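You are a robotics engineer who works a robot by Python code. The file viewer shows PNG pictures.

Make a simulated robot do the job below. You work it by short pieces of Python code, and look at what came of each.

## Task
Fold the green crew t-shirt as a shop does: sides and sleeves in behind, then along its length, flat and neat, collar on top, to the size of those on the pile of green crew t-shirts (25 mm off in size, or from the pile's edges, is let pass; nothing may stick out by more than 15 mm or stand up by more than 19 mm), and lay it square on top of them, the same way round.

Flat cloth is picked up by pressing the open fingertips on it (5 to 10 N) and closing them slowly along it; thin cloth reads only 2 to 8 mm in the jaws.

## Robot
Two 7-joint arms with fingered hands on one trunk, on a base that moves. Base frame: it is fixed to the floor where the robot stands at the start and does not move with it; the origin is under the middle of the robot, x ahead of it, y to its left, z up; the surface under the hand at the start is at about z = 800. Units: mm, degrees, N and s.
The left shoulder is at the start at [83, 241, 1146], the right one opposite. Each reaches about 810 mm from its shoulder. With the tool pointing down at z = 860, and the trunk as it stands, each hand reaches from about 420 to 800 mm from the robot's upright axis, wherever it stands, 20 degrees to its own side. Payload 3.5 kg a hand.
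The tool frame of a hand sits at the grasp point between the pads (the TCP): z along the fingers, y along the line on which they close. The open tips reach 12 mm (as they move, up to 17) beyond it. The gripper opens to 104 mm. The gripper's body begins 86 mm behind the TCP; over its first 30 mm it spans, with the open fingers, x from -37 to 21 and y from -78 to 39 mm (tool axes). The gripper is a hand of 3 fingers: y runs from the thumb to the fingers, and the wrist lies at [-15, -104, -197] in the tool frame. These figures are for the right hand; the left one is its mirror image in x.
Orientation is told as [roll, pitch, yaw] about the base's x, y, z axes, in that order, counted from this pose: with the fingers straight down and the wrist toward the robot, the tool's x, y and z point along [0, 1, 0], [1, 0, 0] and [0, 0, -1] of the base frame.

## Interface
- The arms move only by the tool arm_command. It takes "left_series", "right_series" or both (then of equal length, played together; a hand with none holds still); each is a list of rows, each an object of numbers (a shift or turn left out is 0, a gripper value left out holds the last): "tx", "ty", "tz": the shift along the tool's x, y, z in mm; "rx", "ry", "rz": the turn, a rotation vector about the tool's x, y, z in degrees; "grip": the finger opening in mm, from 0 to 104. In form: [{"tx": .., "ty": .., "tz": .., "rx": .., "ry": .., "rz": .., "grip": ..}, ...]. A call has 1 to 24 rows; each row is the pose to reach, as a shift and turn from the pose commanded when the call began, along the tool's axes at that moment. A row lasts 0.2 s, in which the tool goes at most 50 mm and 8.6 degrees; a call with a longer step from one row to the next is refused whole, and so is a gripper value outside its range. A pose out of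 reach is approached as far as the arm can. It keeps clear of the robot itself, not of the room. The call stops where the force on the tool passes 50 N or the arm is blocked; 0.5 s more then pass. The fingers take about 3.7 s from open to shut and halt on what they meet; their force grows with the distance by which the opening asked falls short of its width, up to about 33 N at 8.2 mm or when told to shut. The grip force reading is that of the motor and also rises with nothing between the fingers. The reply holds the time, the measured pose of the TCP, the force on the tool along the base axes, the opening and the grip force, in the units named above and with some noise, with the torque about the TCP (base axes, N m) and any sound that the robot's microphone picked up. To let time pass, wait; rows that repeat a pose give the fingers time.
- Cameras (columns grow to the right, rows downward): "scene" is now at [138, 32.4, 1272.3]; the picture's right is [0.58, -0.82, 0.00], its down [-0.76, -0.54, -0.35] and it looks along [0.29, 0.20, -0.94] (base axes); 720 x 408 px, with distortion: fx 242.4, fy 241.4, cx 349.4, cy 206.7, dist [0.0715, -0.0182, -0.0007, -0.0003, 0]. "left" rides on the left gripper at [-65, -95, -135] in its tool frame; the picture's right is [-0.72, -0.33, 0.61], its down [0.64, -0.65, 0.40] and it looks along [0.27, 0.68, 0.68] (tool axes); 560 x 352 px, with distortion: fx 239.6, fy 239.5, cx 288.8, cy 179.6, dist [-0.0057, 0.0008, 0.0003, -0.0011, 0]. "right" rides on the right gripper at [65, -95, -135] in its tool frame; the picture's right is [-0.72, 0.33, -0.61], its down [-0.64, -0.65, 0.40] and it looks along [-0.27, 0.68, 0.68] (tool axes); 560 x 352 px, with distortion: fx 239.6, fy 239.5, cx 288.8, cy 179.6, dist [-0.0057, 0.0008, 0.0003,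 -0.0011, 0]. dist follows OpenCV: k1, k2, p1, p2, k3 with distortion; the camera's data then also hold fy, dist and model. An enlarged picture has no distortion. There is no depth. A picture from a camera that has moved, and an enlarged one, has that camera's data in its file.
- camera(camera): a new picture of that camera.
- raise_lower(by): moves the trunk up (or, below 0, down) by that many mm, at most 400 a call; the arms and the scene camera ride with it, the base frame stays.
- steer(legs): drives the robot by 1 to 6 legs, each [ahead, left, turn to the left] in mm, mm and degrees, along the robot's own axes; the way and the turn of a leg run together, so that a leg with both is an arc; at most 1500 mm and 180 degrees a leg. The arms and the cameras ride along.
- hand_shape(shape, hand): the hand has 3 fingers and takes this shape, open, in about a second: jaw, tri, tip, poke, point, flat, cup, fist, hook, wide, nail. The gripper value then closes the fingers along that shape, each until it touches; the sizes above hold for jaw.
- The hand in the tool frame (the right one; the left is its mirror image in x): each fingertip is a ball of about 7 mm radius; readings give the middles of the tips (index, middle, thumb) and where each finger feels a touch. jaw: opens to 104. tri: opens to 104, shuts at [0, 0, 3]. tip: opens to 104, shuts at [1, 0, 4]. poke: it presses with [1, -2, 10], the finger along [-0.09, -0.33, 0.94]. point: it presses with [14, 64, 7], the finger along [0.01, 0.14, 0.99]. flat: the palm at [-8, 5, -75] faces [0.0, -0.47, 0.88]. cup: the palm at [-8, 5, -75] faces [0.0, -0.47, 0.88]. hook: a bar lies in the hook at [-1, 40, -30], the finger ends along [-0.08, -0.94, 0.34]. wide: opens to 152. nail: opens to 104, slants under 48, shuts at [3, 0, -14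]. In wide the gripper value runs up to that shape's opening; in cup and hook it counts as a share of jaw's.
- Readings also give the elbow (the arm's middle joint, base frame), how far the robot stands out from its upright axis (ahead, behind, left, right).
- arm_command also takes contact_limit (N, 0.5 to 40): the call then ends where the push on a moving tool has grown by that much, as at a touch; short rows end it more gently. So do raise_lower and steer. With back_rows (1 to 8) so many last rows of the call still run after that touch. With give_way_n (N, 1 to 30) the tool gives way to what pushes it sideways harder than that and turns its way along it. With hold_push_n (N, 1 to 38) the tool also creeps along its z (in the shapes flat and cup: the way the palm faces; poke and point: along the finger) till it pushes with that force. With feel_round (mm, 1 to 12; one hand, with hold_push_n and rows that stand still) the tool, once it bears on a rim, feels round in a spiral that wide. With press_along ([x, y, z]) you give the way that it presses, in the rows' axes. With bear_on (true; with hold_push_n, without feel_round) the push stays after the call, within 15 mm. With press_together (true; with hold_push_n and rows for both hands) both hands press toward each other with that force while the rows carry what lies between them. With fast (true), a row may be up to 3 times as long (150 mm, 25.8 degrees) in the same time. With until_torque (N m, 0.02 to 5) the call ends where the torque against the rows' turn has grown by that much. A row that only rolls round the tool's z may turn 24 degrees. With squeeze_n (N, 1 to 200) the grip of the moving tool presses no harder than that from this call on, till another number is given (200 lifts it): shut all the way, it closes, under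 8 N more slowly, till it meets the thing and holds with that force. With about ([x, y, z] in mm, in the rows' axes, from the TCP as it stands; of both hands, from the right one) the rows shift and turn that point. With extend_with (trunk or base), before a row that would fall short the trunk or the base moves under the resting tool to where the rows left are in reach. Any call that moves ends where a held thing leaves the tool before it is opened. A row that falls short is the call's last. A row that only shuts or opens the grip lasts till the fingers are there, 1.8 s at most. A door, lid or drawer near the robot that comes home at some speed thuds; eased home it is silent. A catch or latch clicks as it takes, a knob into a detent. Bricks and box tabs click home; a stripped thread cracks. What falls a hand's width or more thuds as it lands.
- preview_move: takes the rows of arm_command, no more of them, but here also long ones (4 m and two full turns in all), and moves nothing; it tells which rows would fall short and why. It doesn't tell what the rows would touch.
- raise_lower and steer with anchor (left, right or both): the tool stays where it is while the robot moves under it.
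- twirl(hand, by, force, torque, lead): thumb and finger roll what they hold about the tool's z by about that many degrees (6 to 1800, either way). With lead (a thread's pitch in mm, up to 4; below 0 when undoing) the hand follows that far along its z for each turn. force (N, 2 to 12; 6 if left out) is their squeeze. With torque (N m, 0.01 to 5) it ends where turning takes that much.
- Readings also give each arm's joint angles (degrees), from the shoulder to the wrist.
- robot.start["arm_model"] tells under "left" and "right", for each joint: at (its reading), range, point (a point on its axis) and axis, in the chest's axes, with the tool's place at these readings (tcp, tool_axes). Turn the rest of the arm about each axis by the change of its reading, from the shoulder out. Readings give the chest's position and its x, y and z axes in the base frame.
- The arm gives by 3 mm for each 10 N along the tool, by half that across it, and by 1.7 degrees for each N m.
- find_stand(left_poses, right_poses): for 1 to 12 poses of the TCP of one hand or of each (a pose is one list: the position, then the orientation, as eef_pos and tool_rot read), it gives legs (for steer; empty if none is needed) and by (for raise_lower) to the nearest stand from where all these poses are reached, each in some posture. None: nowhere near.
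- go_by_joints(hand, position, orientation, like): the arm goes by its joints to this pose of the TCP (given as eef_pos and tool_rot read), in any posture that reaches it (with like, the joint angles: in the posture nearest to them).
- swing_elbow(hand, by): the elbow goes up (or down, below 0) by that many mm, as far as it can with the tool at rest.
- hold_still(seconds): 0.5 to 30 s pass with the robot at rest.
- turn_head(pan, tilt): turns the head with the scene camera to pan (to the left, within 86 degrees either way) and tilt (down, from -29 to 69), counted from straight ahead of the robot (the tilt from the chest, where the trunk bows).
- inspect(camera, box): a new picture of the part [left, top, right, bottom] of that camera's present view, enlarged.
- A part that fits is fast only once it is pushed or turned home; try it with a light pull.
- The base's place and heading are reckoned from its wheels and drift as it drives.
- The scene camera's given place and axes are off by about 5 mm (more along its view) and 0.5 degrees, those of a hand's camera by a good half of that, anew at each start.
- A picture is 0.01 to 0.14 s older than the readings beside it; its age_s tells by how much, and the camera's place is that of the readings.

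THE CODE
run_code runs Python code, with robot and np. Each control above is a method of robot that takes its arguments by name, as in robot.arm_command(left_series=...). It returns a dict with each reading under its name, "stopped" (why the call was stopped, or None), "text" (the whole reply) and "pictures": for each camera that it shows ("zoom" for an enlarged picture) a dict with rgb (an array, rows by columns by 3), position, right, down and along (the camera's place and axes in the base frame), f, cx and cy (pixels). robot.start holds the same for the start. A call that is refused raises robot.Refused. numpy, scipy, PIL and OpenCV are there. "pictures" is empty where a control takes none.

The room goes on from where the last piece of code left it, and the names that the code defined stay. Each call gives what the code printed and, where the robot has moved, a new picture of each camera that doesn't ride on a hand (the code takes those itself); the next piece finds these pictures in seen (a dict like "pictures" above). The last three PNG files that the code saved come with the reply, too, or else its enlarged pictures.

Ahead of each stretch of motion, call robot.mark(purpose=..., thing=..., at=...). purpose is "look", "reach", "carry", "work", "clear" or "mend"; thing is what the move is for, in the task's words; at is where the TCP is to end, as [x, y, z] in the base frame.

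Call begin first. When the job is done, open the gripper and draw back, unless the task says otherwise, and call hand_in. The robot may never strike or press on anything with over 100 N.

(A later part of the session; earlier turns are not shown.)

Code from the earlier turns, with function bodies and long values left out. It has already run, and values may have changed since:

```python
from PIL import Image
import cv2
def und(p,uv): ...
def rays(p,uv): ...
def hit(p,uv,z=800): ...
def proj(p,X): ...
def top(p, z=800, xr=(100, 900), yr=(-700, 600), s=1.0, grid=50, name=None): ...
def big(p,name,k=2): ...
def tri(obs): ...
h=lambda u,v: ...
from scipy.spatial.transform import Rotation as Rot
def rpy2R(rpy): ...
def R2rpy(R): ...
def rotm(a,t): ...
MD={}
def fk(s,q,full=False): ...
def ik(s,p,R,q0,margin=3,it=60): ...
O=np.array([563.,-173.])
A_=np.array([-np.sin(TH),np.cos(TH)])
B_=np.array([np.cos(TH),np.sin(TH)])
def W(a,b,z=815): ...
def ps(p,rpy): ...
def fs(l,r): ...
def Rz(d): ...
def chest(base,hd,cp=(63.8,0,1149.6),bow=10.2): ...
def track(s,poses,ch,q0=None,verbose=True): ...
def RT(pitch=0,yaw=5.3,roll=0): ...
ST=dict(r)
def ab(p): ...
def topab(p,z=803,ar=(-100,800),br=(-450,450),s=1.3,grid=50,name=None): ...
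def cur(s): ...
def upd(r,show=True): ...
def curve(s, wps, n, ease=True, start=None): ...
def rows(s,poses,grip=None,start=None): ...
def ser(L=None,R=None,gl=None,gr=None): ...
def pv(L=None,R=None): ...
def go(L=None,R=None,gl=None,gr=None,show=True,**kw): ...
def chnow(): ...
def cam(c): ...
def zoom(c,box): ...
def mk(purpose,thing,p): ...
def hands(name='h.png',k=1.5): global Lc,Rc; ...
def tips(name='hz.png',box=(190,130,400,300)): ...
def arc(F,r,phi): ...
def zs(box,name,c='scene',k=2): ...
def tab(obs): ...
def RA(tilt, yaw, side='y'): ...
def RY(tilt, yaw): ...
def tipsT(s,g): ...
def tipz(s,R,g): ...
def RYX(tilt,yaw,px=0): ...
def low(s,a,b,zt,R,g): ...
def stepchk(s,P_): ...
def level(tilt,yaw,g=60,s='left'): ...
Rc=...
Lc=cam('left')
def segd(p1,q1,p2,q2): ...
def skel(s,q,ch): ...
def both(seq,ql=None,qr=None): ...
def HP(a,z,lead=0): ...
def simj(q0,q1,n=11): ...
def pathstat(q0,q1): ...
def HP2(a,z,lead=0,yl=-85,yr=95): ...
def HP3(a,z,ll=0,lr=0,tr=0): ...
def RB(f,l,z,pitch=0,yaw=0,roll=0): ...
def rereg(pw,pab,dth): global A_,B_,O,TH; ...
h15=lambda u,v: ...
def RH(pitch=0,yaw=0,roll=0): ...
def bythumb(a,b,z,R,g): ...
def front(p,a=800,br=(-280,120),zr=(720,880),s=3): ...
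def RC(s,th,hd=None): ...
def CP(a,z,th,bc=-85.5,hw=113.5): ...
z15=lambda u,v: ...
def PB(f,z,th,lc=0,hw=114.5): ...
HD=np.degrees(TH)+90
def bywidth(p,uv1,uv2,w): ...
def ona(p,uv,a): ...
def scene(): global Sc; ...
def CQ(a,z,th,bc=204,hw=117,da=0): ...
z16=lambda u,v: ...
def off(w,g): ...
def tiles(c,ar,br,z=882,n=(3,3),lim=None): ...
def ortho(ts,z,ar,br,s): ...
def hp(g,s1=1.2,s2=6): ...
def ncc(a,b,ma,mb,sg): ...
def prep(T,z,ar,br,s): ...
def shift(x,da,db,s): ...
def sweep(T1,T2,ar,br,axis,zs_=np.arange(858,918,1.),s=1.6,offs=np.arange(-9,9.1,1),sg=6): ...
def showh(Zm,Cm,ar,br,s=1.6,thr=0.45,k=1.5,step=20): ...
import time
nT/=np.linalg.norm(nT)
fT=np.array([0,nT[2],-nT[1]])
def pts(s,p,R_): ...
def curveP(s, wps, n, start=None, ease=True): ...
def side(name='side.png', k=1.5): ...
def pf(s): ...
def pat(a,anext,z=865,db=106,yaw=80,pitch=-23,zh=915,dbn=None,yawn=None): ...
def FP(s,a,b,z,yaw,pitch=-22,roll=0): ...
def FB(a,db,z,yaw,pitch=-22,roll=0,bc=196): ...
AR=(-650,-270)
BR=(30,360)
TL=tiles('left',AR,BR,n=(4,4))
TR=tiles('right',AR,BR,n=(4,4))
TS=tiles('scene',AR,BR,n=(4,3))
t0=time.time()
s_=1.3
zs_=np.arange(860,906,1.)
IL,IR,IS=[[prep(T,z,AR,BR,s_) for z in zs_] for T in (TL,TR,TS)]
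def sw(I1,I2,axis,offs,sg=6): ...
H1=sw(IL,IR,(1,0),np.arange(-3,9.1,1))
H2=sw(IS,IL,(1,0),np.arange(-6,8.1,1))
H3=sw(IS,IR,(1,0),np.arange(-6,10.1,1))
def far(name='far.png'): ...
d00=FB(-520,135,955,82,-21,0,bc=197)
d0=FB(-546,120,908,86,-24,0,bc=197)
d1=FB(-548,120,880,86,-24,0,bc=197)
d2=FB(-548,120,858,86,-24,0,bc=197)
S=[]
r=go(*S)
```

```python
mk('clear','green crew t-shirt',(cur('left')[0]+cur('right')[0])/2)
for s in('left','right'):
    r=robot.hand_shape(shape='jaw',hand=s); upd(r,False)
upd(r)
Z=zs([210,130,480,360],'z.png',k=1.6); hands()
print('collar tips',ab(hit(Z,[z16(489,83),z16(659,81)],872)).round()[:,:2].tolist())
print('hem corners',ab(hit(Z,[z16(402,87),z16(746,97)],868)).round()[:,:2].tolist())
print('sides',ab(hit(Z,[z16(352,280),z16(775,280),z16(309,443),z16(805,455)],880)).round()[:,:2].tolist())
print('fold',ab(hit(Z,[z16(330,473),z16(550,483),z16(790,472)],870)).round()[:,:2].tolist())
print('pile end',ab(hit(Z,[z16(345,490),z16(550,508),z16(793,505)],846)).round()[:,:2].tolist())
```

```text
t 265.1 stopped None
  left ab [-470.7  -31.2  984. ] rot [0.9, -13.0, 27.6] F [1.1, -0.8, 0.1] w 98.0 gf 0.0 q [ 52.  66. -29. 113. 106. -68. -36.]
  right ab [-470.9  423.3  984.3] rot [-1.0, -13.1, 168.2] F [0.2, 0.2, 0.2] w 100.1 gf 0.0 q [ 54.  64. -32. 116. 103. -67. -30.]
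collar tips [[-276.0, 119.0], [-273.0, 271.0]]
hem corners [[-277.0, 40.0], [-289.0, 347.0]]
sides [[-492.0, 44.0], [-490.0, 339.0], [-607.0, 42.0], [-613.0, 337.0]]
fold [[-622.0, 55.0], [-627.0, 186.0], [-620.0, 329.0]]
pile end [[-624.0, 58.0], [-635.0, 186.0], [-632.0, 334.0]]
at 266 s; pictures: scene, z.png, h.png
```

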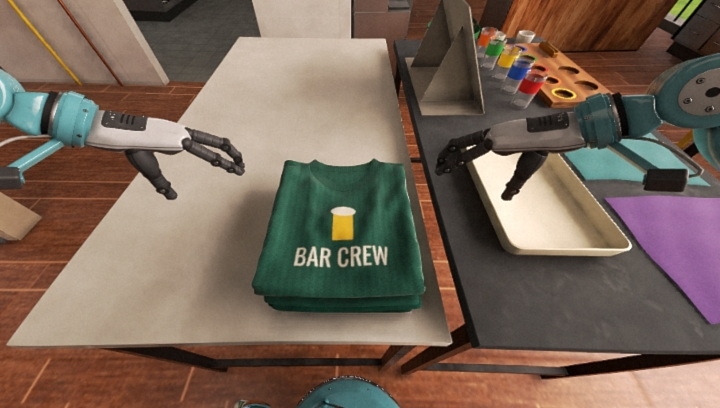

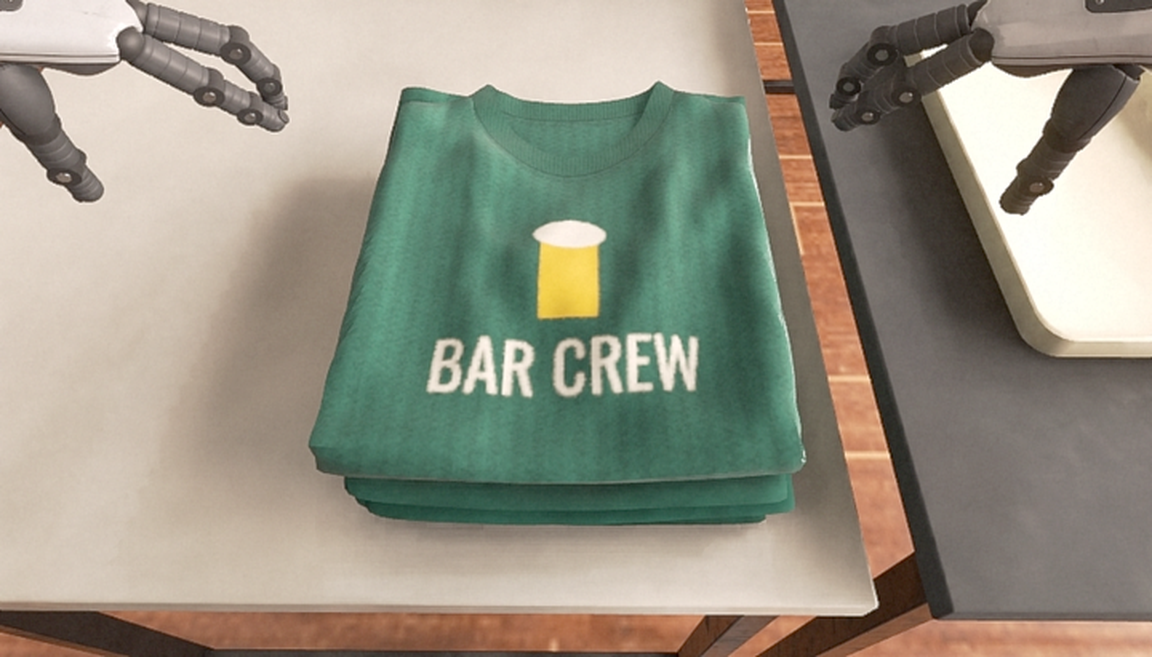

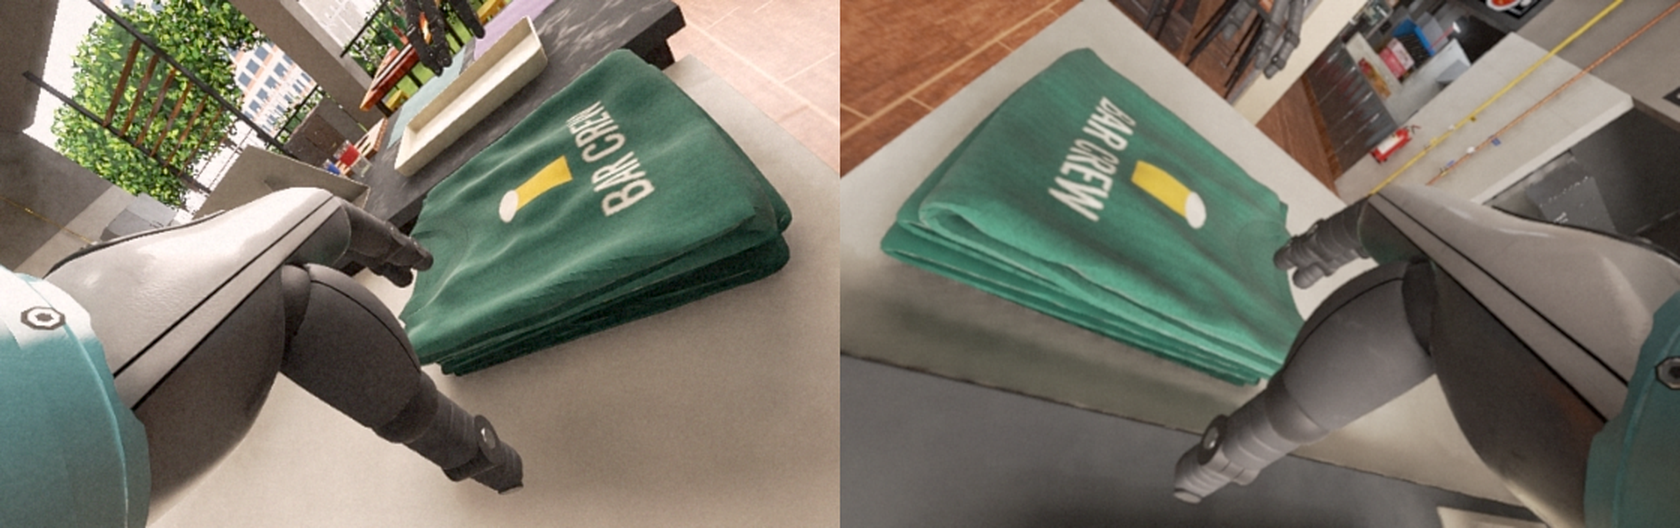

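```python
PM=np.array([-11.3,103.4,-18.3])-35*fT+8*nT   # pad of the middle finger, 35 mm behind its tip (right hand)
def SP(s,a,b,z,tilt=12,lean=15,toe=0):
    sg=1 if s=='left' else -1
    R_=Rz(HD-sg*toe)@Rot.from_euler('y',tilt,degrees=True).as_matrix()@Rot.from_euler('x',-sg*(90+lean),degrees=True).as_matrix()@rpy2R([0,-28.1,0])
    return W(a,b,z)-R_@(PM*np.array([-sg,1,1])),R_
def SB(a,bl,br,z=863,tilt=12,lean=15,toe=0): return SP('left',a,bl,z,tilt,lean,toe),SP('right',a,br,z,tilt,lean,toe)
x,y,hd=ST['robot x, y, heading']; print(ab([x,y]).round(),hd-HD)
print(pts('left',*SB(-330,55,345)[0]).round().tolist())
for back in (0,100,160):
    print('back',back)
    c,Rc_=chnow(); ch=(c-np.r_[A_,0]*back,Rc_)
    sh=np.r_[A_,0]*back
    Lq=curve('left',[SB(-330,20,380,900)[0]],6,start=(cur('left')[0]-sh,cur('left')[1])); Rq=curve('right',[SB(-330,20,380,900)[1]],6,start=(cur('right')[0]-sh,cur('right')[1]))
    both([(ch,l,r_) for l,r_ in zip(Lq,Rq)][1:]+[(ch,*SB(a,55,345)) for a in(-330,-420,-510)])
```

```text
[-929.  210.] 0.20000000000000284
[[-301.0, 38.0, 877.0], [-295.0, 46.0, 853.0], [-339.0, 31.0, 912.0], [-407.0, 43.0, 879.0], [-506.0, 18.0, 971.0], [-561.0, -10.0, 891.0]]
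back 0
[-442.   -1.  970.] L 0 [ 39  63 -26 107 117 -49 -21] R 0 [ 40  62 -28 110 112 -46 -16] gap 397 elb [-756. -294. 1028.] [-746.  709. 1024.]
[-421.   20.  959.] L 0 [ 30  60 -26 108 121 -31  -8] R 0 [ 31  59 -29 110 116 -28  -3] gap 355 elb [-771. -285. 1000.] [-761.  701.  997.]
[-400.   42.  949.] L 0 [ 26  57 -34 111 122  -9   9] R 0 [ 32  59 -42 112 114  -3  18] gap 314 elb [-777. -276.  983.] [-760.  697.  991.]
[-383.   60.  941.] L 0 [ 34  57 -52 114 132  16  18] R 0 [ 41  57 -61 115 131  22  20] gap 279 elb [-757. -271.  984.] [-736.  688.  992.]
[-371.   72.  935.] L 0 [ 36  51 -56 115 142  29  18] R 0 [ 41  51 -63 116 140  34  21] gap 256 elb [-746. -252.  966.] [-726.  667.  971.]
[-371.  107.  898.] L 0 [ 33  43 -56 109 134  29  19] R 0 [ 38  42 -64 109 133  34  21] gap 186 elb [-743. -219.  932.] [-722.  634.  939.]
[-461.  107.  898.] L 0 [ 19  49 -56 124 125  37  19] R 0 [ 27  48 -65 124 125  43  21] gap 186 elb [-799. -244.  936.] [-771.  658.  938.]
[-551.  107.  898.] L 0 [  5  54 -58 135 110  44  23] R 0 [ 14  53 -70 135 112  51  21] gap 186 elb [-853. -260.  948.] [-821.  673.  942.]
back 100
[-513.   -1.  970.] L 0 [ 45  58 -28 100 114 -53 -21] R 0 [ 45  57 -30 103 111 -50 -17] gap 397 elb [-830. -279. 1017.] [-822.  694. 1014.]
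[-471.   20.  959.] L 0 [ 40  51 -29  95 117 -39  -8] R 0 [ 40  51 -31  98 113 -35  -4] gap 355 elb [-829. -258.  984.] [-822.  673.  981.]
[-429.   42.  949.] L 0 [ 38  46 -34  94 116 -19  11] R 0 [ 39  46 -37  96 111 -15  17] gap 314 elb [-825. -237.  960.] [-817.  654.  961.]
[-395.   60.  941.] L 0 [ 49  47 -58  93 121   7  32] R 0 [ 55  47 -66  95 124  13  33] gap 279 elb [-796. -236.  982.] [-779.  654.  994.]
[-371.   72.  935.] L 0 [ 56  44 -69  92 137  22  33] R 0 [ 58  42 -72  93 139  25  32] gap 256 elb [-771. -221.  988.] [-760.  633.  990.]
[-371.  107.  898.] L 0 [ 52  36 -67  86 129  22  35] R 0 [ 54  35 -71  87 131  26  35] gap 186 elb [-767. -187.  959.] [-755.  599.  962.]
[-461.  107.  898.] L 0 [ 44  46 -70 107 131  34  30] R 0 [ 47  44 -74 107 132  38  29] gap 186 elb [-812. -228.  960.] [-798.  639.  960.]
[-551.  107.  898.] L 0 [ 34  53 -72 123 124  44  28] R 0 [ 37  50 -76 123 126  48  27] gap 186 elb [-858. -254.  962.] [-840.  663.  957.]
back 160
[-555.   -1.  970.] L 0 [ 48  54 -29  95 113 -56 -22] R 0 [ 48  54 -31  98 110 -53 -18] gap 397 elb [-875. -268. 1012.] [-867.  684. 1010.]
[-501.   20.  959.] L 0 [ 45  46 -30  87 116 -43  -9] R 0 [ 45  46 -31  90 113 -40  -6] gap 355 elb [-864. -240.  980.] [-858.  655.  977.]
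[-447.   42.  949.] L 0 [ 44  39 -33  82 116 -26   8] R 0 [ 44  38 -35  84 112 -23  12] gap 314 elb [-852. -208.  955.] [-847.  623.  953.]
[-402.   60.  941.] L 0 [ 49  35 -46  78 114  -6  31] R 0 [ 53  37 -53  79 112   0  37] gap 279 elb [-830. -190.  958.] [-819.  611.  968.]
[-371.   72.  935.] L 0 [ 60  35 -66  75 128  12  41] R 0 [ 63  34 -71  76 131  16  41] gap 256 elb [-799. -182.  986.] [-788.  596.  992.]
[-371.  107.  898.] L 0 [ 54  26 -59  68 116  10  44] R 0 [ 58  26 -66  68 119  15  45] gap 186 elb [-801. -141.  953.] [-789.  558.  963.]
[-461.  107.  898.] L 0 [ 50  40 -69  94 131  27  33] R 0 [ 53  38 -73  94 132  31  33] gap 186 elb [-841. -204.  960.] [-827.  615.  964.]
[-551.  107.  898.] L 0 [ 41  48 -71 113 129  38  30] R 0 [ 45  46 -76 113 130  42  29] gap 186 elb [-886. -239.  961.] [-869.  649.  961.]
at 266 s; pictures: none, as the robot has not moved
```

```python
Sc=cam('scene'); print('tray rim',ab(hit(Sc,[h(922,272),h(1005,495)],835)).round().tolist())
def curveQ(s,wps,n,start=None,ease=True,Q=PM):
    sg=1 if s=='left' else -1; q=Q*np.array([-sg,1,1]); p0,R0_=start or cur(s)
    c=curve(s,[(p+R_@q,R_) for p,R_ in wps],n,ease,(p0+R0_@q,R0_))
    return [(p-R_@q,R_) for p,R_ in c]
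T_,LN=13,10
wa=SB(-338,25,380,905,T_,LN); wb=SB(-332,28,377,863,T_,LN)
L=curveQ('left',[wa[0],wb[0]],22);R=curveQ('right',[wa[1],wb[1]],22)
print(stepchk('left',L),stepchk('right',R))
for i in (4,9,13,17,21): print(pts('left',*L[i]).round().astype(int).tolist(),'\n   ',pts('right',*R[i]).round().astype(int).tolist())
both([(chnow(),L[i],R[i]) for i in (4,9,13,17,21)]); o=robot.preview_move(**ser(L,R)); print(o['text'].split('\n')[0])
```

```text
tray rim [[-130.0, 543.0, 835.0], [-510.0, 524.0, 835.0]]
(np.float64(15.637827676465953), np.float64(8.40322088110145)) (np.float64(15.693308069407442), np.float64(8.41527119528976))
[[-417, 53, 1037], [-393, 50, 1028], [-462, 30, 1049], [-455, -45, 1040], [-573, -107, 1076], [-513, -184, 1104]] 
    [[-416, 340, 1037], [-393, 343, 1028], [-462, 364, 1049], [-454, 439, 1040], [-572, 501, 1076], [-512, 579, 1104]]
[[-367, 41, 1021], [-349, 36, 1003], [-414, 29, 1040], [-442, -31, 1002], [-564, -66, 1054], [-539, -161, 1027]] 
    [[-366, 357, 1021], [-348, 361, 1004], [-413, 369, 1040], [-440, 429, 1002], [-563, 464, 1054], [-537, 559, 1026]]
[[-332, 26, 982], [-321, 24, 959], [-376, 19, 1009], [-431, -10, 964], [-545, -30, 1038], [-561, -108, 974]] 
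    [[-331, 376, 982], [-320, 378, 959], [-376, 382, 1010], [-430, 412, 964], [-544, 432, 1037], [-560, 510, 974]]
[[-311, 12, 931], [-305, 17, 906], [-350, 7, 966], [-417, 9, 931], [-518, -8, 1023], [-568, -52, 946]] 
    [[-311, 392, 931], [-305, 388, 907], [-350, 397, 967], [-417, 395, 931], [-518, 413, 1023], [-568, 457, 946]]
[[-302, 13, 878], [-297, 19, 853], [-340, 8, 914], [-408, 16, 882], [-506, -2, 977], [-562, -38, 900]] 
    [[-302, 392, 878], [-297, 386, 853], [-340, 397, 914], [-408, 389, 882], [-506, 407, 977], [-562, 443, 900]]
[-465.   -9.  975.] L 0 [ 41  67 -26 113 113 -54 -24] R 0 [ 43  65 -29 115 108 -52 -19] gap 412 elb [-760. -304. 1048.] [-747.  718. 1043.]
[-448.   33.  963.] L 0 [ 28  66 -28 116 115 -26  -1] R 0 [ 31  64 -32 118 107 -24   6] gap 331 elb [-782. -300. 1023.] [-770.  715. 1019.]
[-421.   64.  953.] L 0 [ 51  68 -68 120 124  11  16] R 0 [ 57  67 -76 121 129  16  12] gap 273 elb [-751. -301. 1047.] [-734.  716. 1052.]
[-387.   78.  940.] L 0 [ 51  59 -73 119 142  32  19] R 0 [ 53  57 -77 120 142  36  18] gap 248 elb [-725. -274. 1013.] [-711.  688. 1013.]
[-374.   82.  894.] L 0 [ 45  52 -71 111 134  33  26] R 0 [ 47  51 -75 112 135  36  26] gap 241 elb [-724. -252.  980.] [-710.  667.  981.]
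every row is in reach
at 268 s; pictures: scene
```

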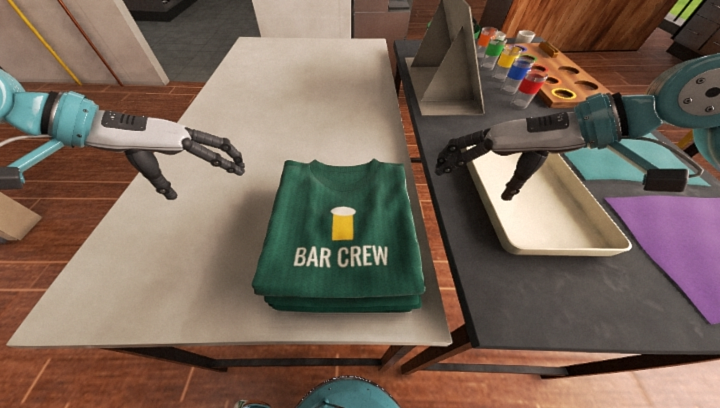

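```python
mk('reach','green crew t-shirt',(wb[0][0]+wb[1][0])/2)
for s in('left','right'):
    r=robot.hand_shape(shape='flat',hand=s); upd(r,False)
L=curveQ('left',[wa[0],wb[0]],23);R=curveQ('right',[wa[1],wb[1]],23)
go(L,R)
hands(); Z=zs([150,110,540,380],'z.png',k=1.8)
Image.fromarray(np.hstack([topab(Lc,864,(-560,-260),(10,210),2.6,grid=10),topab(Rc,864,(-560,-260),(190,390),2.6,grid=10)])).save('t.png')
```

```text
t 274.5 stopped stopped in row 21 (right hand): the arm was blocked (forearm on something outside); the commanded pose is now the measured one
  left ab [-389.8   76.8  940.1] rot [-90.2, 11.4, 123.2] F [2.4, -0.5, -4.4] w 0.0 gf 0.1 q [ 53.  59. -76. 119. 139.  32.  22.]
  right ab [-388.1  330.2  942.8] rot [90.0, 11.2, 71.8] F [0.1, 0.1, 1.0] w 0.0 gf 0.0 q [ 10.  19. -10. 120.  35. -32.  86.]
  # left joints allow a turn about the tool's z of: [290.0, -20.0]
  # right joints allow a turn about the tool's z of: [130.0, -360.0]
  # the right forearm leant on something, up to 26 N
  # stops so far: 1
  # stopped in row 21 (right hand): the arm was blocked (forearm on something outside); the commanded pose is now the measured one
at 274 s; pictures: scene, h.png, z.png, t.png
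```

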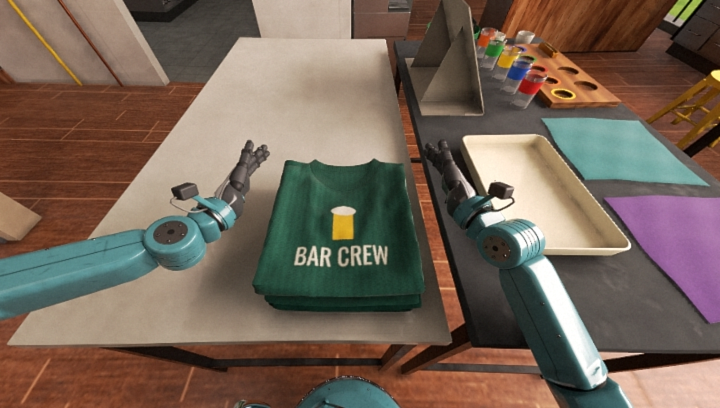

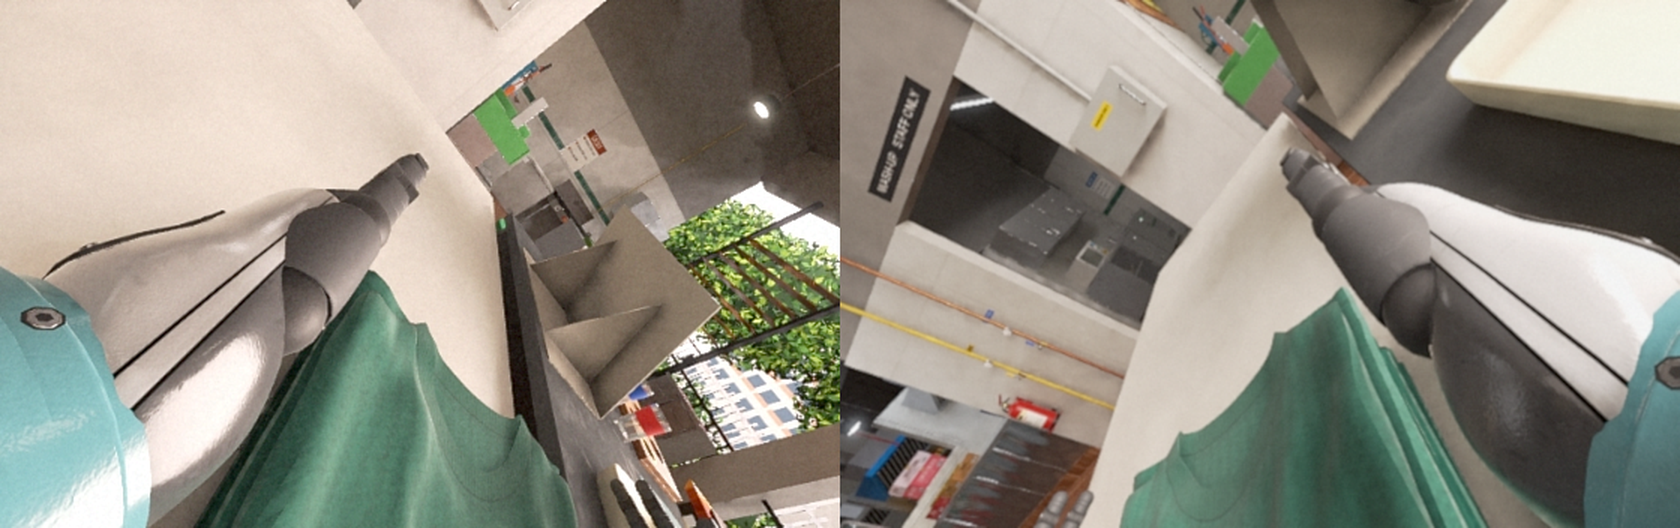

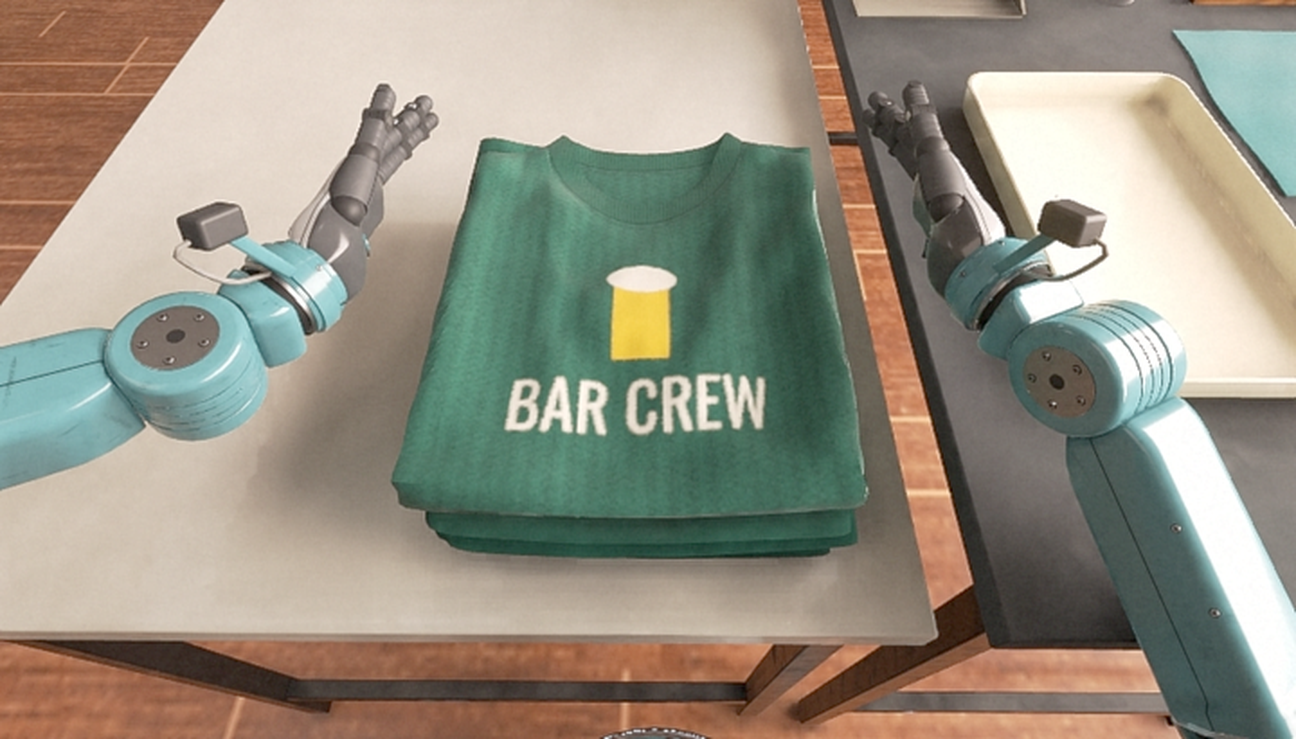

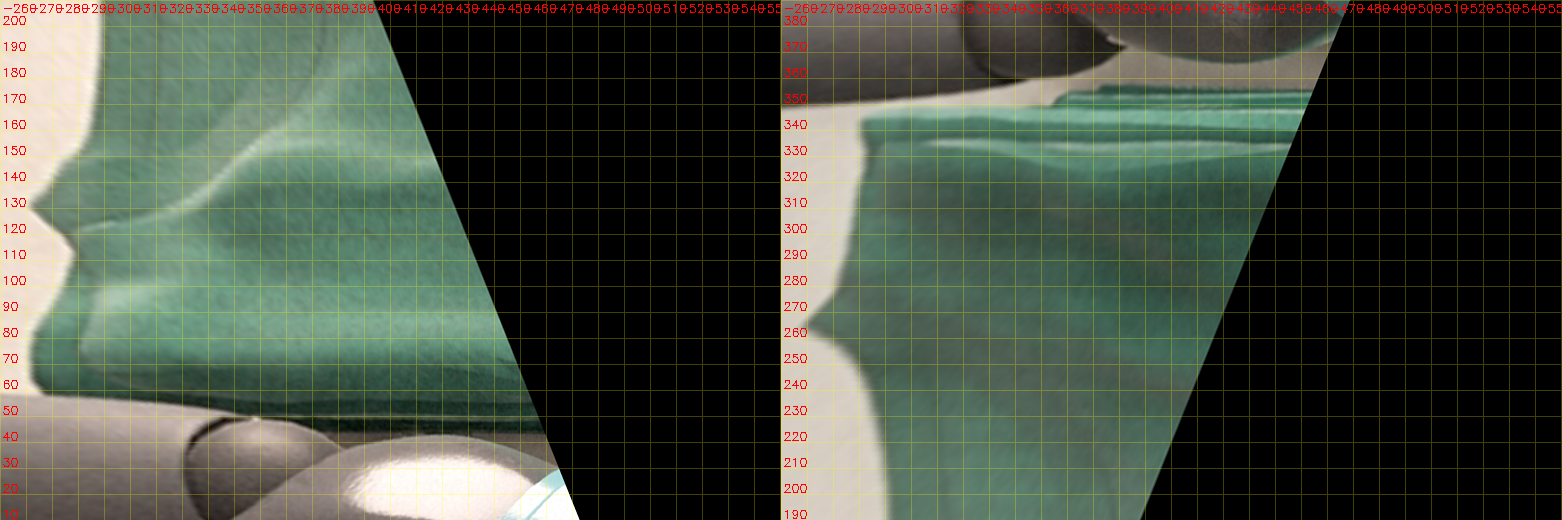

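```python
print(r['text'] if False else '')
for s in('left','right'):
    print(s,'elbow',ab(ST[s+'_elbow']).round(),[ab(x).round().tolist() for x in skel(s,np.array(ST[s+'_joint angles']),chnow())])
print(ST['robot x, y, heading'],ST['chest position'])
S_old=Sc; scene()
d=np.abs(Sc['rgb'].astype(int)-S_old['rgb'].astype(int)).sum(2)
Image.fromarray(np.clip(d*2,0,255).astype(np.uint8)).resize((1440,816)).save('d.png')
print('black table',ab(hit(Sc,[h(945,693),h(1300,705)],800)).round().tolist(),'tray',ab(hit(Sc,[h(922,272),h(1262,492)],835)).round().tolist(),ab(hit(S_old,[h(922,272),h(1262,492)],835)).round().tolist())
```

```text
left elbow [-723. -276. 1020.] [[-849.0, -31.0, 1145.0], [-724.0, -277.0, 1020.0], [-570.0, -56.0, 945.0], [-389.0, 76.0, 940.0], [-520.0, -11.0, 1022.0]]
right elbow [-820.  543.  858.] [[-847.0, 450.0, 1145.0], [-821.0, 543.0, 858.0], [-569.0, 461.0, 949.0], [-388.0, 330.0, 943.0], [-520.0, 416.0, 1025.0]]
[836.3, -1032.2, 97.9] [827.7, -971.8, 1148.8]
black table [[-686.0, 422.0, 800.0], [-687.0, 712.0, 800.0]] tray [[-130.0, 544.0, 835.0], [-504.0, 776.0, 835.0]] [[-130.0, 543.0, 835.0], [-503.0, 775.0, 835.0]]
at 274 s; pictures: s.png, d.png
```

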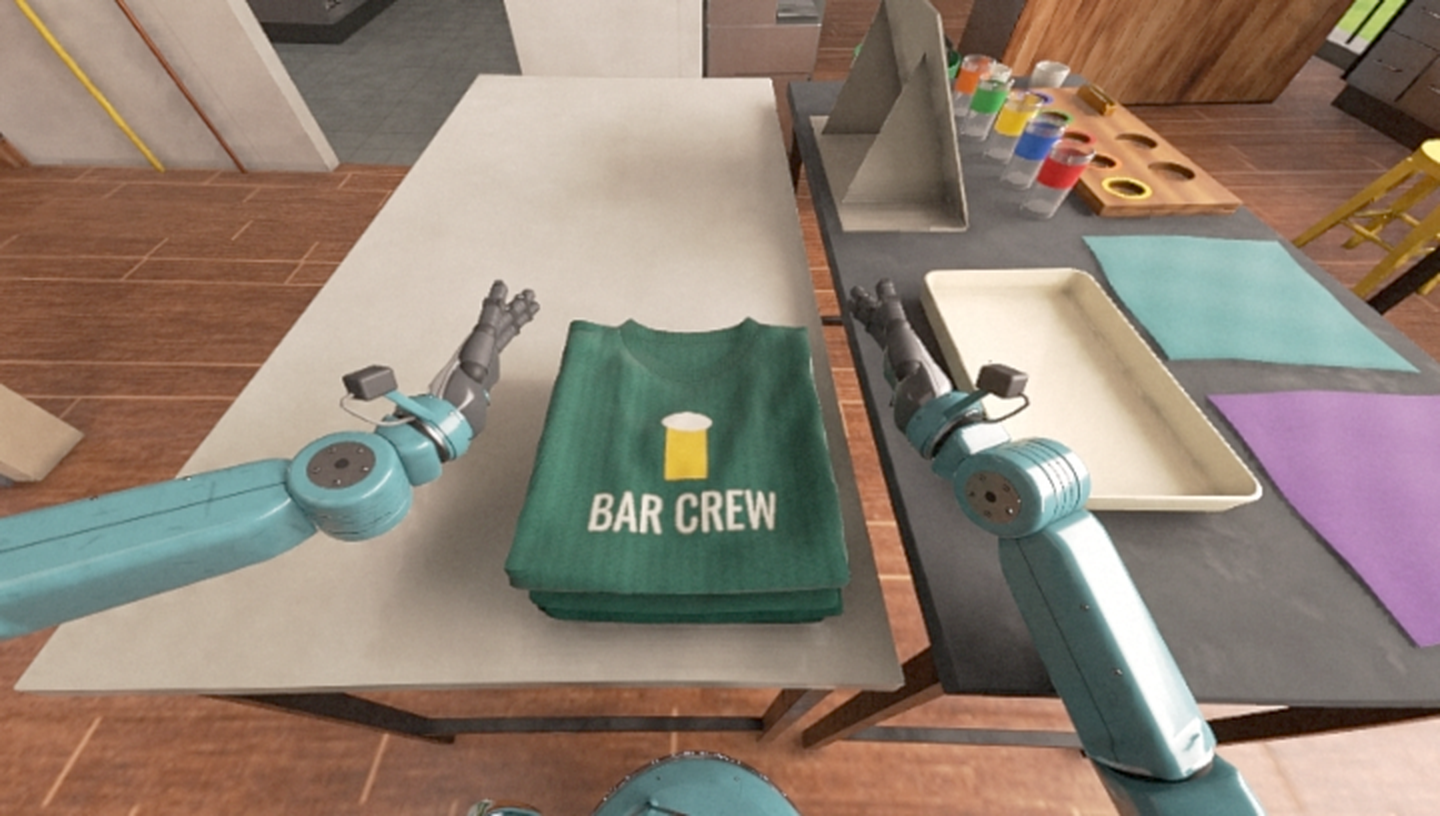

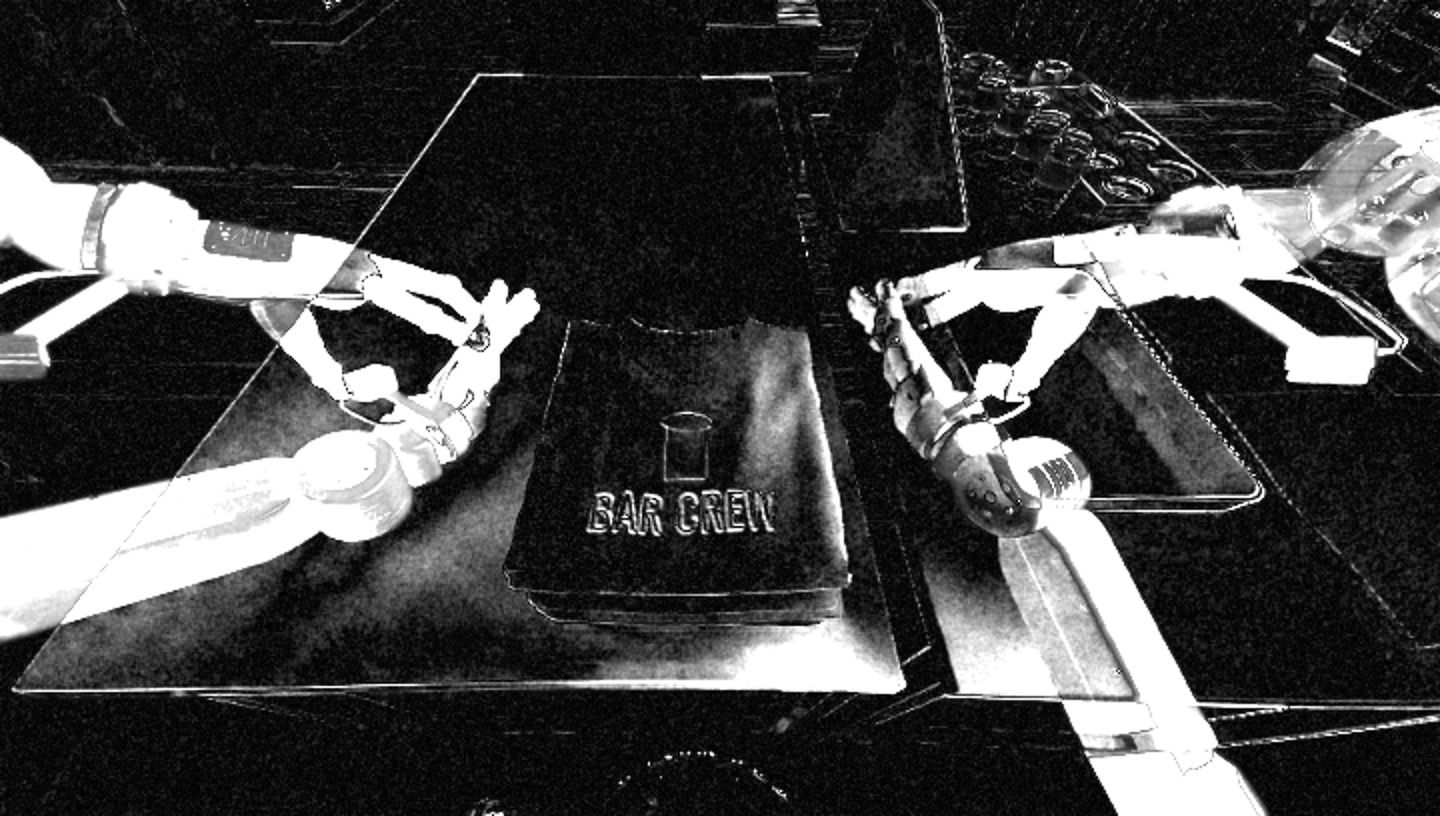

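```python
from scipy.optimize import least_squares
def ikE(s,p,R_,ze,q0,ch=None):
    c,Rc_=ch or chnow(); rg=np.array(MD[s]['range'],float)
    def f(q):
        o=fk(s,q,True); pos=Rc_@o[0]+c; Rm=Rc_@o[1]; el=Rc_@o[2][3]+c
        return np.r_[pos-p,200*Rot.from_matrix(Rm@R_.T).as_rotvec(),0.3*(el[2]-ze)]
    x=least_squares(f,np.clip(q0,rg[:,0]+1,rg[:,1]-1),bounds=(rg[:,0],rg[:,1])); return x.x,np.abs(x.fun[:6]).max()
for name,pose in (('now',cur('right')),('far',SP('right',-332,343,863,T_,LN)),('mid',SP('right',-420,341,863,T_,LN)),('near',SP('right',-505,341,863,T_,LN))):
    q=np.array(ST['right_joint angles']); print(name)
    for ze in (870,900,930,960,990,1020):
        q,e=ikE('right',*pose,ze,q); sk=skel('right',q,chnow()); el,wr=ab(sk[1]),ab(sk[2])
        t=(-686-el[0])/(wr[0]-el[0]); print('  ',ze,'err %.1f'%e,q.round().astype(int),'elbow',el.round(),'forearm z over edge %.0f'%(el[2]+np.clip(t,0,1)*(wr[2]-el[2])))
```

```text
now
Traceback (most recent call last):
  File "code115", line 11, in <module>
    q,e=ikE('right',*pose,ze,q); sk=skel('right',q,chnow()); el,wr=ab(sk[1]),ab(sk[2])
        ~~~^^^^^^^^^^^^^^^^^^^^
  File "code115", line 3, in ikE
    c,Rc_=ch or chnow(); rg=np.array(MD[s]['range'],float)
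                                     ~~~~~^^^^^^^^^
KeyError: 'range'
at 274 s; pictures: none, as the robot has not moved
```

```python
def ikE(s,p,R_,ze,q0,ch=None):
    c,Rc_=ch or chnow(); rg=np.array(robot.start['arm_model'][s]['range'],float)
    def f(q):
        o=fk(s,q,True); pos=Rc_@o[0]+c; Rm=Rc_@o[1]; el=Rc_@o[2][3]+c
        return np.r_[pos-p,200*Rot.from_matrix(Rm@R_.T).as_rotvec(),0.3*(el[2]-ze)]
    x=least_squares(f,np.clip(q0,rg[:,0]+1,rg[:,1]-1),bounds=(rg[:,0],rg[:,1])); return x.x,np.abs(x.fun[:6]).max()
for name,pose in (('now',cur('right')),('far',SP('right',-332,343,863,T_,LN)),('mid',SP('right',-420,341,863,T_,LN)),('near',SP('right',-505,341,863,T_,LN))):
    q=np.array(ST['right_joint angles']); print(name)
    for ze in (870,900,930,960,990,1020):
        q,e=ikE('right',*pose,ze,q); sk=skel('right',q,chnow()); el,wr=ab(sk[1]),ab(sk[2])
        t=(-686-el[0])/(wr[0]-el[0]); print('  ',ze,'err %.1f'%e,q.round().astype(int),'elbow',el.round(),'forearm z over edge %.0f'%(el[2]+np.clip(t,0,1)*(wr[2]-el[2])))
```

```text
now
   870 err 0.0 [ 11  25 -15 120  28 -28  98] elbow [-814.  572.  870.] forearm z over edge 911
   900 err 0.0 [ 16  37 -26 120   9 -24 126] elbow [-795.  620.  900.] forearm z over edge 923
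   930 err 0.0 [ 23  45 -36 120  -9 -24 151] elbow [-775.  650.  930.] forearm z over edge 938
   960 err 0.0 [ 31  51 -48 120 -23 -26 172] elbow [-755.  671.  960.] forearm z over edge 956
   990 err 2.8 [ 34  53 -51 120 -21 -27 172] elbow [-750.  676.  969.] forearm z over edge 963
   1020 err 5.8 [ 36  54 -53 121 -20 -28 172] elbow [-745.  680.  977.] forearm z over edge 971
far
   870 err 0.0 [ 16  25 -30 111  -6 -22 136] elbow [-793.  564.  870.] forearm z over edge 884
   900 err 0.0 [ 25  35 -44 111 -27 -26 167] elbow [-762.  606.  900.] forearm z over edge 900
   930 err 1.9 [ 28  38 -49 111 -28 -28 172] elbow [-750.  617.  912.] forearm z over edge 909
   960 err 4.4 [ 30  39 -51 112 -27 -29 172] elbow [-744.  623.  919.] forearm z over edge 915
   990 err 7.0 [ 32  41 -52 112 -25 -30 172] elbow [-739.  628.  926.] forearm z over edge 922
   1020 err 9.7 [ 34  42 -54 113 -23 -31 172] elbow [-733.  633.  933.] forearm z over edge 929
mid
   870 err 0.0 [ -1  27 -28 126 -18 -24 140] elbow [-874.  573.  870.] forearm z over edge 895
   900 err 0.0 [ 10  39 -44 126 -39 -32 172] elbow [-825.  626.  900.] forearm z over edge 900
   930 err 2.3 [ 12  41 -46 126 -38 -33 172] elbow [-817.  633.  906.] forearm z over edge 905
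   960 err 4.7 [ 14  43 -47 127 -36 -35 172] elbow [-811.  639.  912.] forearm z over edge 909
   990 err 7.3 [ 16  44 -49 128 -34 -36 172] elbow [-804.  645.  918.] forearm z over edge 914
   1020 err 10.0 [ 18  46 -50 128 -33 -37 172] elbow [-797.  650.  924.] forearm z over edge 920
near
   870 err 0.9 [-25  12 -17 136  14 -17  90] elbow [-996.  506.  888.] forearm z over edge 900
   900 err 0.0 [-15  34 -33 136 -47 -25 163] elbow [-933.  605.  900.] forearm z over edge 900
   930 err 1.3 [ -9  40 -39 136 -52 -31 172] elbow [-906.  630.  909.] forearm z over edge 903
   960 err 3.2 [ -8  42 -41 137 -51 -33 172] elbow [-900.  637.  913.] forearm z over edge 906
   990 err 5.2 [ -7  44 -42 138 -49 -34 172] elbow [-893.  644.  917.] forearm z over edge 910
   1020 err 7.3 [ -5  45 -43 138 -48 -35 172] elbow [-885.  651.  922.] forearm z over edge 914
at 274 s; pictures: none, as the robot has not moved
```

```python
T_,LN=16,10
up=SP('right',-350,385,1010,T_,LN); q0=np.array(ST['right_joint angles'])
qa,e=ikE('right',*up,905,q0); print('raised, same branch',qa.round(),e)
tg=SP('right',-340,375,985,T_,LN)
qb,e=ikE('right',*tg,1050,np.array([53,57,-77,120,142,36,18.])); print('target',qb.round(),e)
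c,Rc_=chnow()
for nm,qs in (('from here',q0),('from raised',qa)):
    print(nm)
    for t in np.linspace(0,1,7):
        q=qs+(qb-qs)*t; p,Rm=fk('right',q); print('  ',pts('right',Rc_@p+c,Rc_@Rm).round().astype(int).tolist(),ab(skel('right',q,chnow())[1]).round())
q=qb
for pose in [SP('right',-332,362,863,T_,LN),SP('right',-332,340,863,T_,LN),SP('right',-420,362,863,T_,LN),SP('right',-505,362,863,T_,LN),SP('right',-505,340,863,T_,LN)]:
    q,e=ikE('right',*pose,990,q); print(q.round(),round(e,1),[ab(x).round().tolist() for x in skel('right',q,chnow())[1:3]])
```

```text
raised, same branch [ 26.  33. -19. 134.  20. -52. 128.] 1.9326762412674725e-12
target [ 71.  59. -84. 129. 164.  45.  15.] 4.759680213671714
from here
   [[-312, 395, 936], [-305, 391, 912], [-351, 400, 971], [-418, 399, 934], [-520, 416, 1025], [-568, 461, 949]] [-821.  543.  858.]
   [[-334, 297, 1046], [-323, 288, 1024], [-376, 318, 1068], [-430, 328, 1015], [-541, 387, 1073], [-555, 429, 982]] [-773.  570.  877.]
   [[-367, 251, 1114], [-356, 237, 1095], [-408, 282, 1128], [-453, 293, 1067], [-556, 376, 1102], [-553, 407, 1005]] [-734.  597.  906.]
   [[-377, 242, 1138], [-367, 226, 1121], [-416, 276, 1150], [-461, 284, 1089], [-560, 375, 1117], [-555, 398, 1018]] [-704.  622.  941.]
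   [[-357, 260, 1122], [-348, 244, 1104], [-397, 290, 1138], [-449, 295, 1082], [-551, 379, 1122], [-560, 401, 1023]] [-686.  647.  981.]
   [[-326, 307, 1070], [-318, 295, 1049], [-367, 328, 1096], [-428, 328, 1051], [-533, 388, 1117], [-564, 416, 1025]] [-680.  671. 1022.]
   [[-310, 390, 997], [-305, 384, 972], [-346, 395, 1034], [-416, 387, 1004], [-511, 406, 1101], [-569, 441, 1025]] [-686.  693. 1061.]
from raised
   [[-320, 400, 1023], [-316, 394, 998], [-355, 405, 1062], [-425, 397, 1033], [-518, 415, 1133], [-577, 451, 1059]] [-752.  607.  905.]
   [[-364, 267, 1065], [-359, 259, 1041], [-398, 289, 1098], [-460, 312, 1058], [-548, 374, 1144], [-574, 430, 1063]] [-726.  622.  927.]
   [[-418, 204, 1107], [-414, 192, 1085], [-448, 239, 1133], [-496, 272, 1084], [-571, 367, 1150], [-572, 416, 1061]] [-706.  637.  953.]
   [[-432, 199, 1138], [-428, 184, 1118], [-460, 240, 1157], [-505, 267, 1102], [-575, 376, 1151], [-571, 410, 1055]] [-692.  651.  980.]
   [[-397, 232, 1135], [-392, 215, 1116], [-429, 270, 1153], [-481, 285, 1099], [-563, 387, 1144], [-570, 412, 1046]] [-684.  665. 1008.]
   [[-342, 295, 1084], [-335, 282, 1063], [-380, 321, 1109], [-442, 324, 1065], [-540, 396, 1129], [-569, 423, 1036]] [-683.  679. 1035.]
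   [[-310, 390, 997], [-305, 384, 972], [-346, 395, 1034], [-416, 387, 1004], [-511, 406, 1101], [-569, 441, 1025]] [-686.  693. 1061.]
[ 53.  50. -80. 113. 143.  39.  23.] 0.0 [[-695.0, 661.0, 990.0], [-560.0, 428.0, 912.0]]
[ 57.  46. -84. 112. 144.  43.  23.] 0.0 [[-678.0, 648.0, 990.0], [-560.0, 406.0, 912.0]]
[ 45.  56. -84. 128. 135.  50.  22.] 0.0 [[-733.0, 683.0, 990.0], [-648.0, 428.0, 912.0]]
[ 39.  60. -93. 138. 123.  60.  22.] 0.0 [[-762.0, 696.0, 990.0], [-733.0, 428.0, 912.0]]
[  52.   53. -108.  138.  125.   70.   24.] 0.0 [[-716.0, 675.0, 990.0], [-733.0, 406.0, 912.0]]
at 274 s; pictures: none, as the robot has not moved
```

```python
tg=SP('right',-338,372,945,T_,LN)
qb,e=ikE('right',*tg,1025,np.array([53,57,-77,120,142,36,18.])); print(qb.round(),e)
mk('mend','green crew t-shirt',tg[0])
try:
    r=robot.go_by_joints(hand='right',position=[float(x) for x in tg[0]],orientation=[float(x) for x in R2rpy(tg[1])],like=[float(x) for x in qb]); upd(r)
    print(ab(ST['right_elbow']).round(),ab(ST['left_elbow']).round())
except robot.Refused as e: print('refused',e)
```

```text
[ 59.  56. -75. 125. 162.  42.   9.] 2.2737367544323206e-13
t 276.6 stopped stopped (right hand): the arm was blocked; the commanded pose is now the measured one
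  left ab [-388.6   77.   941. ] rot [-90.3, 11.3, 123.2] F [2.0, -1.2, -4.3] w 0.0 gf 0.0 q [ 53.  59. -76. 119. 139.  32.  22.]
  right ab [-412.4  283.9 1009.8] rot [97.4, 3.6, 82.9] F [0.6, -0.4, 1.4] w 0.0 gf 0.0 q [ 14.  22. -16. 123.  47. -27.  78.]
  # the right forearm leant on something, up to 43 N
  # hardest press of base, trunk or arm so far: 43 N
  # stops so far: 2
  # stopped (right hand): the arm was blocked; the commanded pose is now the measured one
[-797.  554.  865.] [-722. -277. 1020.]
at 277 s; hardest press of base, trunk or arm so far: 43 N; pictures: scene
```

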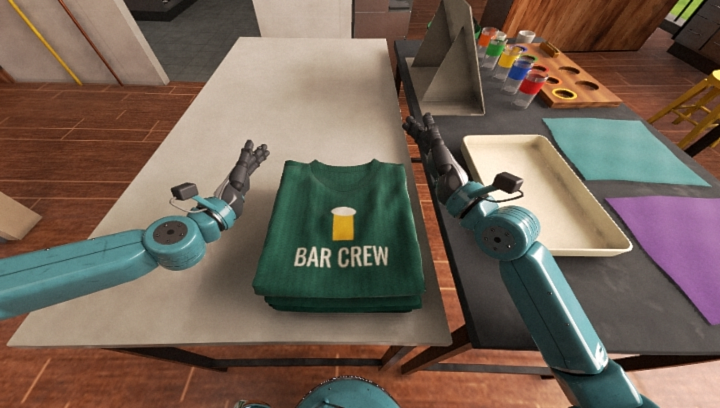

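```python
def fore(s,q,ch=None):
    c,Rc_=ch or chnow(); o=fk(s,np.array(q,float),True); P_=o[2]@Rc_.T+c; ax=Rc_@o[3][4]; wr=P_[5]
    ax=ax*np.sign(ax@(P_[4]-wr)); Lf=(P_[3]-wr)@ax
    return np.array([ab(wr+ax*t) for t in np.linspace(0,Lf+20,15)]),ab(P_[3])
def clr(s,q,ch=None):
    F,el=fore(s,q,ch); d=np.hypot(np.maximum(-686-F[:,0],0),np.maximum(F[:,2]-800,0)); return d.min().round(),F[d.argmin()].round()
for q in ([10,19,-10,120,35,-32,86],ST['right_joint angles']):
    F,el=fore('right',q); print(F[[0,7,12,14]].round().tolist(),'elbow',el.round(),'clear',clr('right',q))
F,el=fore('left',ST['left_joint angles']); print(F[[0,7,12,14]].round().tolist(),el.round())
scene(); Zq=zs([480,200,720,408],'z.png',k=1.6)
print(ST['trunk travel left (down, up)'],ST['chest position'],ST['robot x, y, heading'])
```

```text
[[-566.0, 463.0, 951.0], [-693.0, 509.0, 888.0], [-784.0, 542.0, 844.0], [-820.0, 555.0, 826.0]] elbow [-817.  543.  859.] clear (np.float64(83.0), array([-729.,  522.,  871.]))
[[-565.0, 444.0, 977.0], [-680.0, 506.0, 905.0], [-762.0, 550.0, 853.0], [-795.0, 567.0, 833.0]] elbow [-797.  554.  865.] clear (np.float64(86.0), array([-729.,  532.,  874.]))
[[-569.0, -56.0, 946.0], [-641.0, -182.0, 977.0], [-693.0, -273.0, 1000.0], [-714.0, -309.0, 1009.0]] [-723. -277. 1020.]
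[-243.0, 511.0] [828.0, -970.0, 1149.0] [837.6, -1031.0, 97.7]
at 277 s; hardest press of base, trunk or arm so far: 43 N; pictures: s.png, z.png
```

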